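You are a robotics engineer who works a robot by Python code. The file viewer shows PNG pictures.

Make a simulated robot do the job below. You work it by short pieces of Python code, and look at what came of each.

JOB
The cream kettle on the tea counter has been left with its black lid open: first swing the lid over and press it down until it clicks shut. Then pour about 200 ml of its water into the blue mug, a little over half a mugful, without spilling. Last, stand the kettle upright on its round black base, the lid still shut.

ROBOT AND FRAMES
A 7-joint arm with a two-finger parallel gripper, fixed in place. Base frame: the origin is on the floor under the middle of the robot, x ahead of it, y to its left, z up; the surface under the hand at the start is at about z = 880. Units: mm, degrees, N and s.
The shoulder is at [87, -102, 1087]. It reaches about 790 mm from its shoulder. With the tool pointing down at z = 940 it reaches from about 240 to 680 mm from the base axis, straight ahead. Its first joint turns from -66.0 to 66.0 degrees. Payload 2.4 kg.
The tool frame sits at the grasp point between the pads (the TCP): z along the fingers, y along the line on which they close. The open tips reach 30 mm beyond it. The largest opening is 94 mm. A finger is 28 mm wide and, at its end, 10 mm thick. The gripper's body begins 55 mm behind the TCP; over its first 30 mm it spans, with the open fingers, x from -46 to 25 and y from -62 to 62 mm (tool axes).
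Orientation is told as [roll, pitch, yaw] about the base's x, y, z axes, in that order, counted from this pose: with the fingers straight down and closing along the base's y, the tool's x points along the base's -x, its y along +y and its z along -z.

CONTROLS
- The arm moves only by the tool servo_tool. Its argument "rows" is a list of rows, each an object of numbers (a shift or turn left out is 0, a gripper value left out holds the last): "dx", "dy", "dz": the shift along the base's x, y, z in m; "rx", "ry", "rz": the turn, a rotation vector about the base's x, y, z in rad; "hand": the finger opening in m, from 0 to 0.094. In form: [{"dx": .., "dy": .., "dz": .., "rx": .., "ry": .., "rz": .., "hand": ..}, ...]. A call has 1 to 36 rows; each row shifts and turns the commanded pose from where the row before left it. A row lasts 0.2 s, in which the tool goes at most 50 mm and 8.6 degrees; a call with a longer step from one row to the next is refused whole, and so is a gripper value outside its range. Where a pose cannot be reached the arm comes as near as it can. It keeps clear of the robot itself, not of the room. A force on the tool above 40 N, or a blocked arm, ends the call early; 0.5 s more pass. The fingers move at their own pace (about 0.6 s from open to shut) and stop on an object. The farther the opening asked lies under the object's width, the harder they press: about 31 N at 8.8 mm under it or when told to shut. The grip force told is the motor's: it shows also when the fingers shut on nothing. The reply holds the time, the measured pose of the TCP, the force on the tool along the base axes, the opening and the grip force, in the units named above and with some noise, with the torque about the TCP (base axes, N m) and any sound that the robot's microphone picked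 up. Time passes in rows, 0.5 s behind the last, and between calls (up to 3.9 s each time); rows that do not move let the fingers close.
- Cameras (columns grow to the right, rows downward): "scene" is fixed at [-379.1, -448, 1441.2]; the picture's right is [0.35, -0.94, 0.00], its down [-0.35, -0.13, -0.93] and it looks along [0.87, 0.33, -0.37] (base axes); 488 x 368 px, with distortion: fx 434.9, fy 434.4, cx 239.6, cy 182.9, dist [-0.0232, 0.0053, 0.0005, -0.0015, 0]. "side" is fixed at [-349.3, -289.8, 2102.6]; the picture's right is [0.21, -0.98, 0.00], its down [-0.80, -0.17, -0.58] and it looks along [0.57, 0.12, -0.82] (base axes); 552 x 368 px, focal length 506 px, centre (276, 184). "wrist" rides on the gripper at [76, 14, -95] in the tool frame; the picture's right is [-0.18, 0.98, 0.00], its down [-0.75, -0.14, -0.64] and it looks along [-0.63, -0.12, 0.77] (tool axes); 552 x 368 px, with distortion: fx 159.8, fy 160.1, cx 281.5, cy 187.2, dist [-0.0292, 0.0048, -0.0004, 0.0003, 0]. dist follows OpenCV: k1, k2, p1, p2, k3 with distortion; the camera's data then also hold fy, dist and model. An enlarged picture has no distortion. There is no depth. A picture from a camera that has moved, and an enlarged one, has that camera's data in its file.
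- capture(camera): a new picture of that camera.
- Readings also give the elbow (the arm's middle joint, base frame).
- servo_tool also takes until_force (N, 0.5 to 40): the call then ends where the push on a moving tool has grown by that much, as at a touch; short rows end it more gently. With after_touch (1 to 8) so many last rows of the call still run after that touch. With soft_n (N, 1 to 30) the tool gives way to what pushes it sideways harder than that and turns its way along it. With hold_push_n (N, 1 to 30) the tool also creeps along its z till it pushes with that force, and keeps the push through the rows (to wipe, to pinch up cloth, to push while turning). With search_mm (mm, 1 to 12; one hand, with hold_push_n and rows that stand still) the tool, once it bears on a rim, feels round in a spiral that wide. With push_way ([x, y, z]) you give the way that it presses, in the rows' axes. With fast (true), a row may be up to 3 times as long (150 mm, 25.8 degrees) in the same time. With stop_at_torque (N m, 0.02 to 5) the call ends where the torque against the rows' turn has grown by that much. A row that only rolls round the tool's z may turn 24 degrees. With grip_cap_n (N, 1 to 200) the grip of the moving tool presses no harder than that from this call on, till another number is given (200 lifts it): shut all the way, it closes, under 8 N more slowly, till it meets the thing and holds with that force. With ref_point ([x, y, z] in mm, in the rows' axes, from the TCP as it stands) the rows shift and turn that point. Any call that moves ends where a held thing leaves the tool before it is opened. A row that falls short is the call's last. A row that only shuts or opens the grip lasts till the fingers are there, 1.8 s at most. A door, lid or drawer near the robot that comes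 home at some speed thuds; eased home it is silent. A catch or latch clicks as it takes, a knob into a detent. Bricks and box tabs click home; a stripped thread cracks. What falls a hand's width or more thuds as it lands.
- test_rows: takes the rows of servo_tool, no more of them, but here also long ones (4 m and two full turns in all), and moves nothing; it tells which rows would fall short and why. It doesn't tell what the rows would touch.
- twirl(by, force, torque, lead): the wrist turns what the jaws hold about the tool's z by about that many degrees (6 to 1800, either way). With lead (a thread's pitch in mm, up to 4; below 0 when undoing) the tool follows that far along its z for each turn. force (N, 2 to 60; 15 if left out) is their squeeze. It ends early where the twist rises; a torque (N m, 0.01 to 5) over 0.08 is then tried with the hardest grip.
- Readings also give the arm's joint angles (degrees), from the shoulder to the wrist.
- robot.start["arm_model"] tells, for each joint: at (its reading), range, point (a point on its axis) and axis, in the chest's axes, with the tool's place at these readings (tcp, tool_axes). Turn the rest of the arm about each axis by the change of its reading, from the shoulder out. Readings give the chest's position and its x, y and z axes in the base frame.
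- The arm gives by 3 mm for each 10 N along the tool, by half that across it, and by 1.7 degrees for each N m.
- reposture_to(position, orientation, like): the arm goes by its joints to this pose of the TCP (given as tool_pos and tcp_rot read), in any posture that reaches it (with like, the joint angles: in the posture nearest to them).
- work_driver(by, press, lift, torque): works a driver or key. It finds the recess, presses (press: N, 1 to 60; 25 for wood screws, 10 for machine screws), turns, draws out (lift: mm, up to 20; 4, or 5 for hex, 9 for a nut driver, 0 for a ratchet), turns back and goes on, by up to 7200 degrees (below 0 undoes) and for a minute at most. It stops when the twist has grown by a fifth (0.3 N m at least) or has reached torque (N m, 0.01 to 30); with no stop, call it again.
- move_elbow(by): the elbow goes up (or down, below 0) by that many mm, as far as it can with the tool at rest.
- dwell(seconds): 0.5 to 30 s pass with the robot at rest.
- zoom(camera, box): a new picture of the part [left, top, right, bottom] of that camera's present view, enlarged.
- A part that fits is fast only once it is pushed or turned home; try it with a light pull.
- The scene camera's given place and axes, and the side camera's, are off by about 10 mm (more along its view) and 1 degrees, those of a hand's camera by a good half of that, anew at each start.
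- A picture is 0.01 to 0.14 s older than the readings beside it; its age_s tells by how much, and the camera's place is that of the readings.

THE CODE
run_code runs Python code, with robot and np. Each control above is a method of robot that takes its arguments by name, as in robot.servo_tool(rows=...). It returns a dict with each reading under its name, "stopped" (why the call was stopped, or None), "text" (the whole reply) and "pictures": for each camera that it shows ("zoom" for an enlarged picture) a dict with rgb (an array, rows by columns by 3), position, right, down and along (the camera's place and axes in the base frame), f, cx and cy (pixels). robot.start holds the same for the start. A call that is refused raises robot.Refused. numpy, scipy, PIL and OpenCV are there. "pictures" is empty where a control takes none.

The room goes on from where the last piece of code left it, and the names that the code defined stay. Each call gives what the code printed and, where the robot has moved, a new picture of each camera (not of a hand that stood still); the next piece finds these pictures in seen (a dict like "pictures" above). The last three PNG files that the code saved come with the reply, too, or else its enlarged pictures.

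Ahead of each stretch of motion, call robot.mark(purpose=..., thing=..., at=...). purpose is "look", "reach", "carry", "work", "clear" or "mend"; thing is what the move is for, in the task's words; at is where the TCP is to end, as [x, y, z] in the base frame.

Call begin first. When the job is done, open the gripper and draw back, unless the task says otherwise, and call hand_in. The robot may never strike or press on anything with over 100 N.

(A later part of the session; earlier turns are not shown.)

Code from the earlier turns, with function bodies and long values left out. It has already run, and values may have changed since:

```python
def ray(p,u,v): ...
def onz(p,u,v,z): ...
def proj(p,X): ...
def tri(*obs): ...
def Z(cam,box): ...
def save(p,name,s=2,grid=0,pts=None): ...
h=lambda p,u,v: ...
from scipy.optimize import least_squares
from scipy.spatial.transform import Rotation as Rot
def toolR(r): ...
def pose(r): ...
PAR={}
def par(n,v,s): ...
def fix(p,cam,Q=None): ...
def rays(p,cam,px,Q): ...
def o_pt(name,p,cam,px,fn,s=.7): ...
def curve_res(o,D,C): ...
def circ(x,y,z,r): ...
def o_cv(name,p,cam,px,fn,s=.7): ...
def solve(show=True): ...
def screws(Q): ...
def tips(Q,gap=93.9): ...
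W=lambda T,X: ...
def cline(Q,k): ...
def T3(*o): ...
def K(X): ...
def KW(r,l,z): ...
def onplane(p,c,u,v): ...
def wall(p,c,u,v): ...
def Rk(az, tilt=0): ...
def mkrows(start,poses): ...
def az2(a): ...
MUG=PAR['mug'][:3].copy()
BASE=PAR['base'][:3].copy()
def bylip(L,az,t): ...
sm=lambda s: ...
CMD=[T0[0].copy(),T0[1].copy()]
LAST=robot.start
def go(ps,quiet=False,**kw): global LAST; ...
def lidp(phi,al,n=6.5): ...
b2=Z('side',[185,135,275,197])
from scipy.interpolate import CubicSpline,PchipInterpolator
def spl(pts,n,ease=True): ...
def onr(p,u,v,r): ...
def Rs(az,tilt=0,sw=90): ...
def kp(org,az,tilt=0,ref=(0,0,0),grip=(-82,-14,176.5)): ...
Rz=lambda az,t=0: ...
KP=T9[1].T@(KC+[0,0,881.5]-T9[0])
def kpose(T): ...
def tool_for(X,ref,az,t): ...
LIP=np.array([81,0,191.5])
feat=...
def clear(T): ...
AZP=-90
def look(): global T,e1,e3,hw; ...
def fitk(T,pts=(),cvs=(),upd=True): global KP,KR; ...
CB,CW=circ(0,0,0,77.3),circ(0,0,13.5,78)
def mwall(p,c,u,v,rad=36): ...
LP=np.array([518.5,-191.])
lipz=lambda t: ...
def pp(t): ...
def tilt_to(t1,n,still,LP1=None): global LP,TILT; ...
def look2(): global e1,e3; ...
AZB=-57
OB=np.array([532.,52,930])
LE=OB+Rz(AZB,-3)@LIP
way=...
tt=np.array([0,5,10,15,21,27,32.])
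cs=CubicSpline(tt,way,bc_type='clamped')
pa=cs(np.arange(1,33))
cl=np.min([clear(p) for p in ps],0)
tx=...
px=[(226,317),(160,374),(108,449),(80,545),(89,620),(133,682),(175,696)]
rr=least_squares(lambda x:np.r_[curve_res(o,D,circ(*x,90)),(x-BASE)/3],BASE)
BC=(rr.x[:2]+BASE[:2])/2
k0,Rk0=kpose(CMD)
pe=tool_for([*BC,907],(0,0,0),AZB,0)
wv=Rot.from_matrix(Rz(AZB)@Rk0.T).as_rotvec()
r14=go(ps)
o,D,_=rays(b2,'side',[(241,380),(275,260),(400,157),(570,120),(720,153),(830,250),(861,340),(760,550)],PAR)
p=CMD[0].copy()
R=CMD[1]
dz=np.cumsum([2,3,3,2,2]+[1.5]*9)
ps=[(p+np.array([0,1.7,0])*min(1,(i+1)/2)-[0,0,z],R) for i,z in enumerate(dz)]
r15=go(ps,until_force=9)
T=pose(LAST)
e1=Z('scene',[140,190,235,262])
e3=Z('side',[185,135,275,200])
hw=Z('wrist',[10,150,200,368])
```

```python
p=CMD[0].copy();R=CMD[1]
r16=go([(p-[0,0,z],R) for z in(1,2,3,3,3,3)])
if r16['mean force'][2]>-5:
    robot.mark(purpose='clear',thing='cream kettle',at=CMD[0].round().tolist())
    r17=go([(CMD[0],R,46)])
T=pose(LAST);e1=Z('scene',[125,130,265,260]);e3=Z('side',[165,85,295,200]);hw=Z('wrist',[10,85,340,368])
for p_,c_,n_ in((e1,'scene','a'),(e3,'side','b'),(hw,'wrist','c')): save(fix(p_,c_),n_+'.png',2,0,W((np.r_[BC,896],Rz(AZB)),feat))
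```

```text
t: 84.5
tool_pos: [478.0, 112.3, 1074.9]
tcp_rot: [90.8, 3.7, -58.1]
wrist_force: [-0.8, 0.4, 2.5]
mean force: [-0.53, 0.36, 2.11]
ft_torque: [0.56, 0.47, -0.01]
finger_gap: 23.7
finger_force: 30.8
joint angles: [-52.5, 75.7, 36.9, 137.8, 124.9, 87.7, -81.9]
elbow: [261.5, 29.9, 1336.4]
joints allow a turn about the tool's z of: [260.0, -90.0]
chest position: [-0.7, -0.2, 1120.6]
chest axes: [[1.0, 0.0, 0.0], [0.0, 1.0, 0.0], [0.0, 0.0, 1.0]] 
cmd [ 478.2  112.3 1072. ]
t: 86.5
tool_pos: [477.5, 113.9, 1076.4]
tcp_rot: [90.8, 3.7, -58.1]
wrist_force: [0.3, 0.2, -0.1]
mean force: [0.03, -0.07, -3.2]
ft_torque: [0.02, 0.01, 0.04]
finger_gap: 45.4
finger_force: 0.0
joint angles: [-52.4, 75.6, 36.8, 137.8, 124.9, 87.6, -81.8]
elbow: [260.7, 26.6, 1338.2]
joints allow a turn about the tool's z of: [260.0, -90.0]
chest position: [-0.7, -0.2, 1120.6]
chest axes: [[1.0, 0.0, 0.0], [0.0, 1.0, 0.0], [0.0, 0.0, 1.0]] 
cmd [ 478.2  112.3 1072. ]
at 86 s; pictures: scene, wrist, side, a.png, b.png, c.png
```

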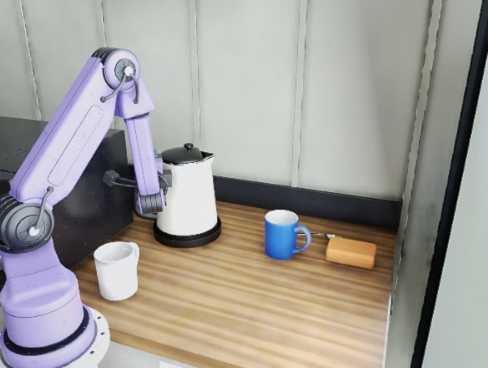

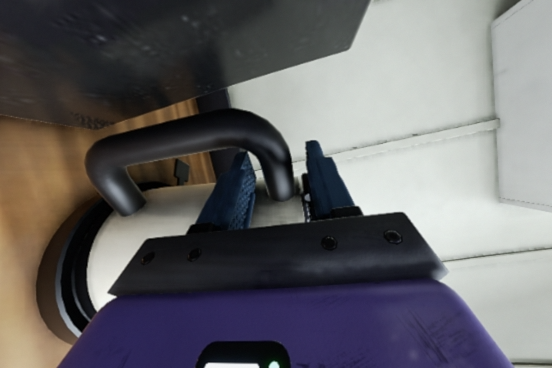

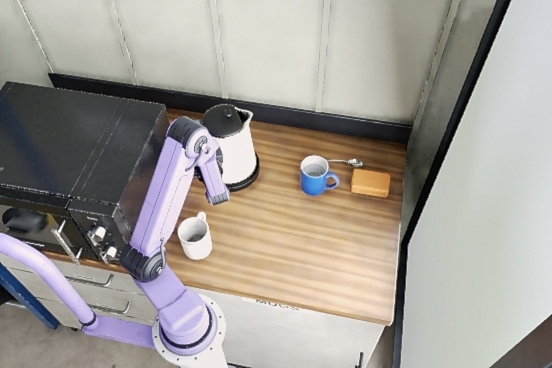

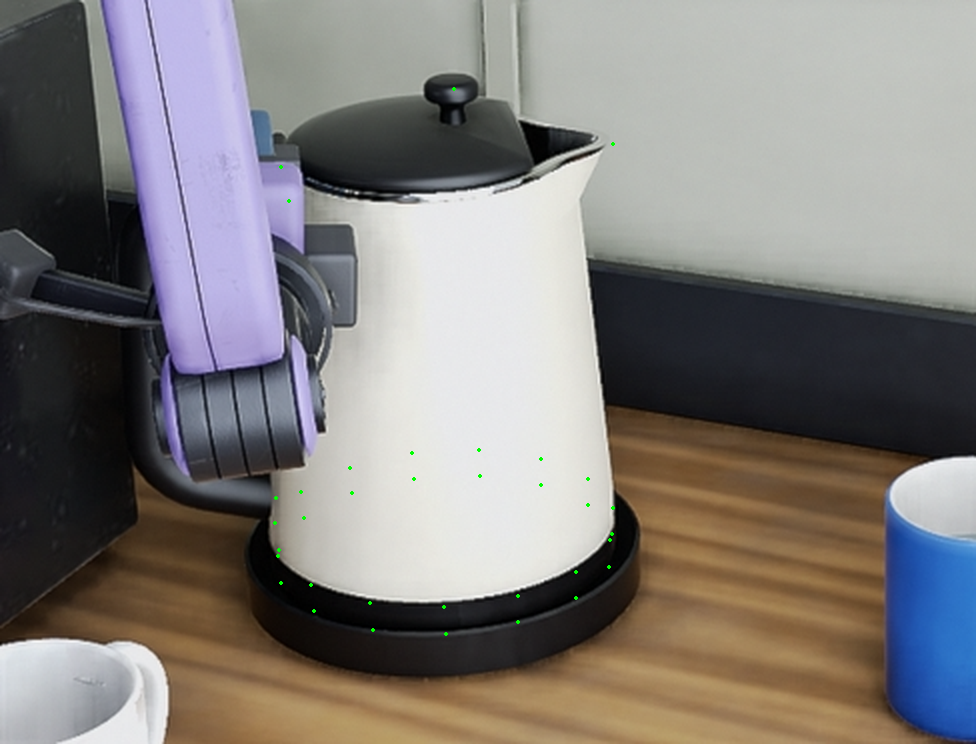

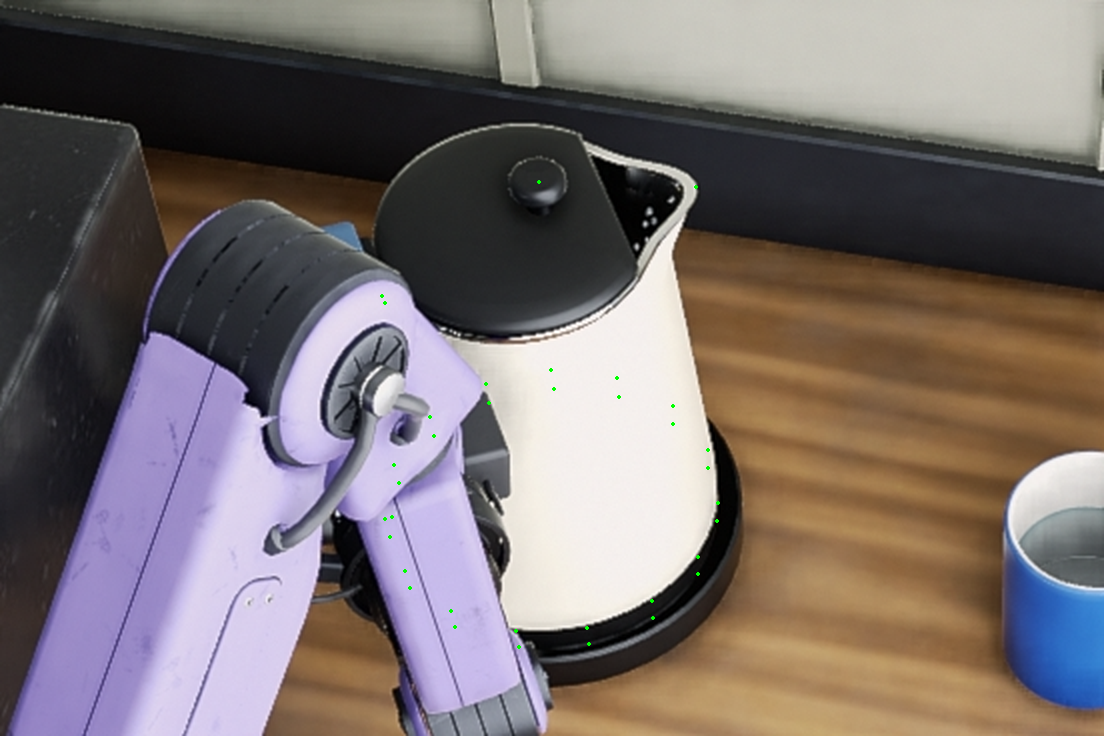

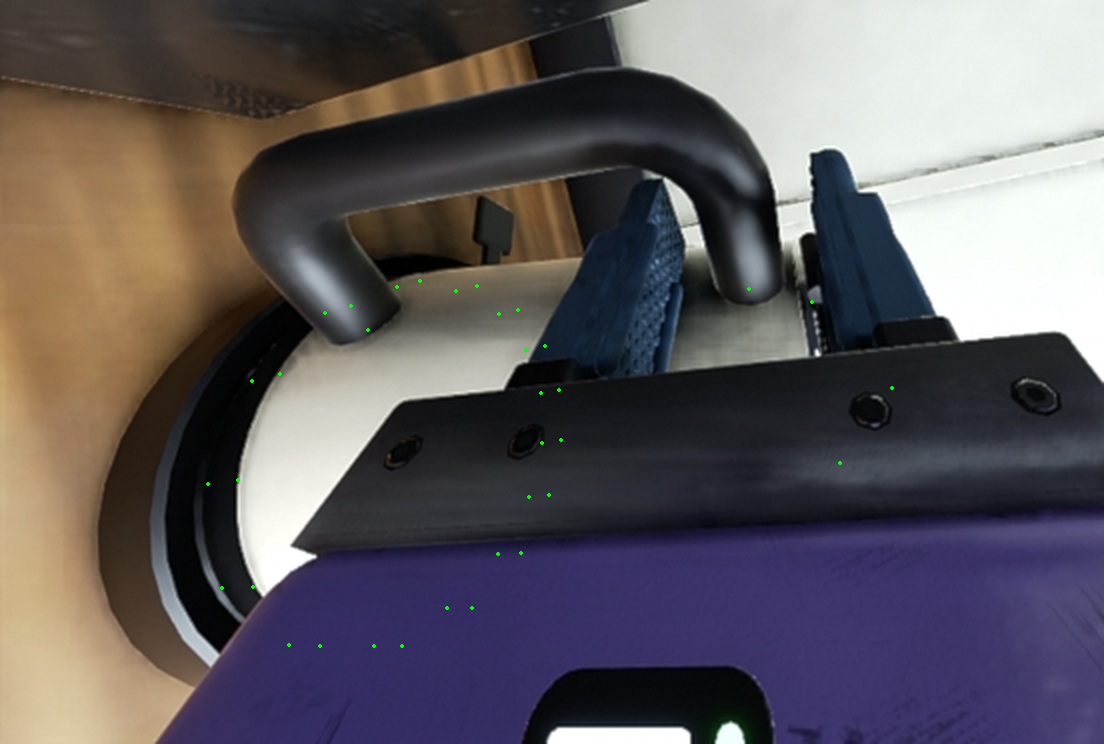

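```python
CMD[:]=pose(LAST);p=CMD[0].copy();R=CMD[1];zt=R[:,2];xt=R[:,0]
path=spl([p,p-25*zt+2*xt,p-50*zt+3*xt+[0,0,2],p-85*zt+[0,0,35],p-115*zt+[0,0,115]],11)
ps=[(q,R,46 if i<5 else min(94,46+10*(i-4))) for i,q in enumerate(path)]
tx=robot.test_rows(rows=mkrows(CMD,ps))['text'];print(tx)
if 'every row' in tx:
    robot.mark(purpose='clear',thing='cream kettle',at=path[-1].round().tolist())
    r18=go(ps)
e1=Z('scene',[130,125,390,300]);e3=Z('side',[185,90,405,240]);m1=Z('side',[280,142,352,198])
save(e1,'a.png',2);save(e3,'b.png',2)
save(fix(m1,'side'),'c.png',2,0,[[MUG[0]+36*np.cos(x),MUG[1]+36*np.sin(x),886.5+v/4.072] for x in np.radians([-40,-20,0,20,40]) for v in(150,200,250)])
```

```text
every row is in reach
t: 89.1
tool_pos: [378.7, 52.9, 1184.3]
tcp_rot: [90.7, 4.0, -58.0]
wrist_force: [-0.4, 0.6, -0.1]
ft_torque: [0.01, -0.01, 0.01]
finger_gap: 94.0
finger_force: 0.0
joint angles: [-51.0, 101.9, 5.2, 147.2, 96.7, 87.3, -58.5]
elbow: [117.0, 62.0, 1409.5]
joints allow a turn about the tool's z of: [230.0, -110.0]
chest position: [-0.7, -0.2, 1120.6]
chest axes: [[1.0, 0.0, 0.0], [0.0, 1.0, 0.0], [0.0, 0.0, 1.0]] 
cmd [ 379.8   53.2 1189.8]
at 89 s; pictures: scene, wrist, side, a.png, b.png, c.png
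```

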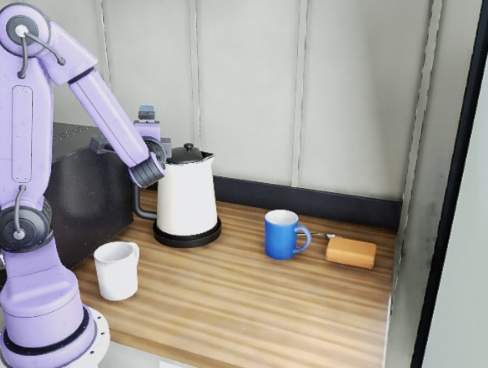

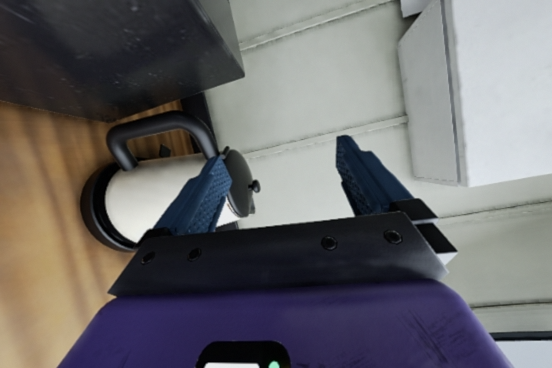

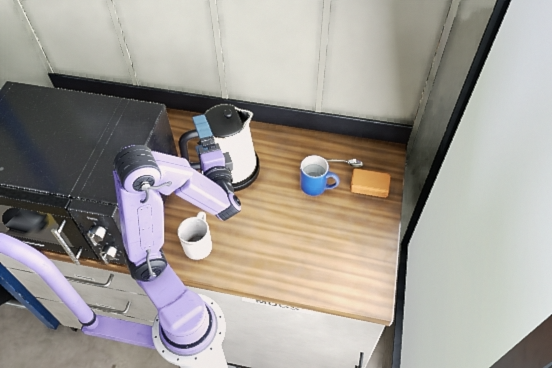

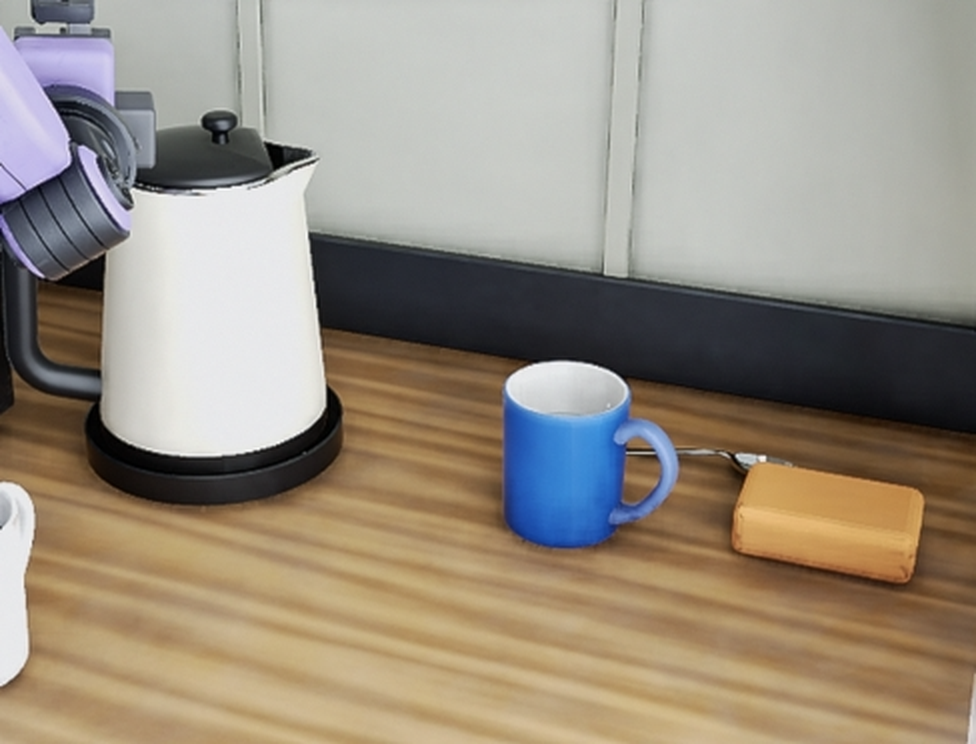

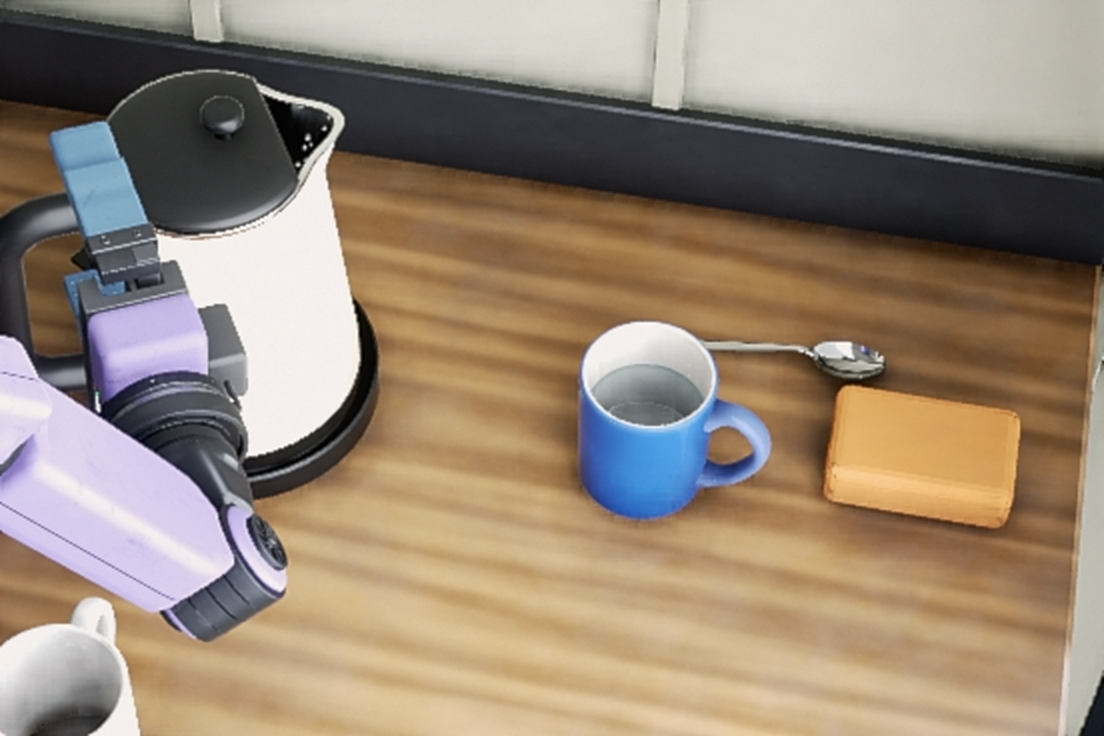

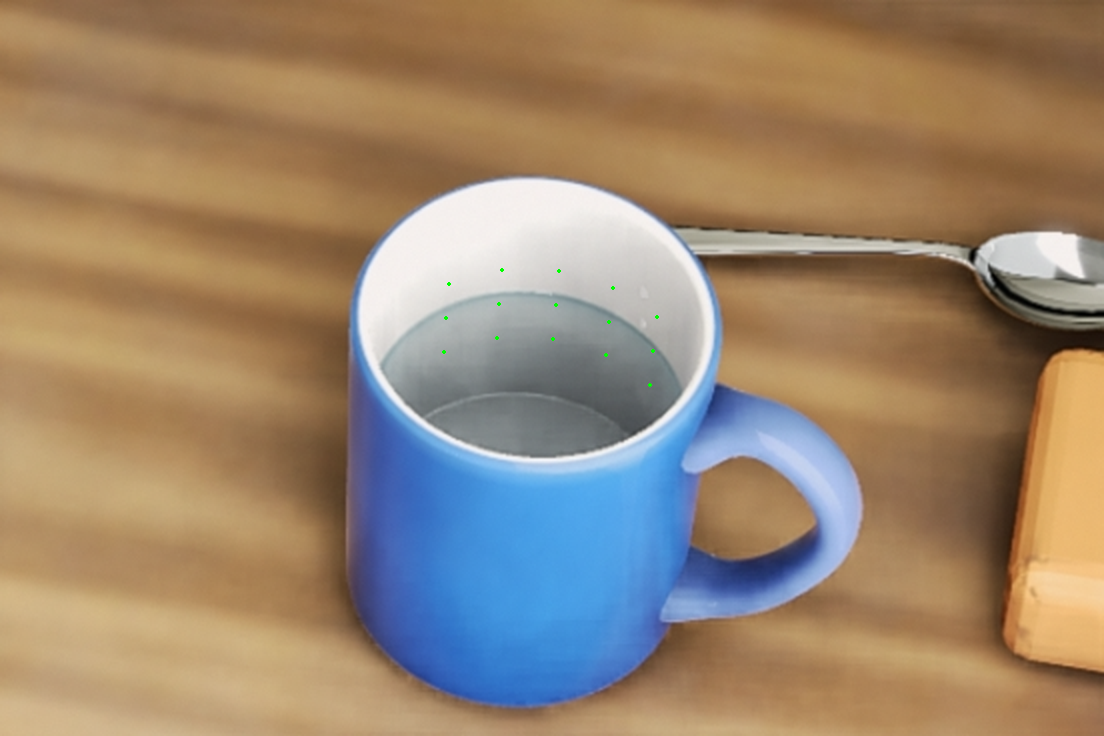

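Request:
hand_in()

```text
Handed in.
```

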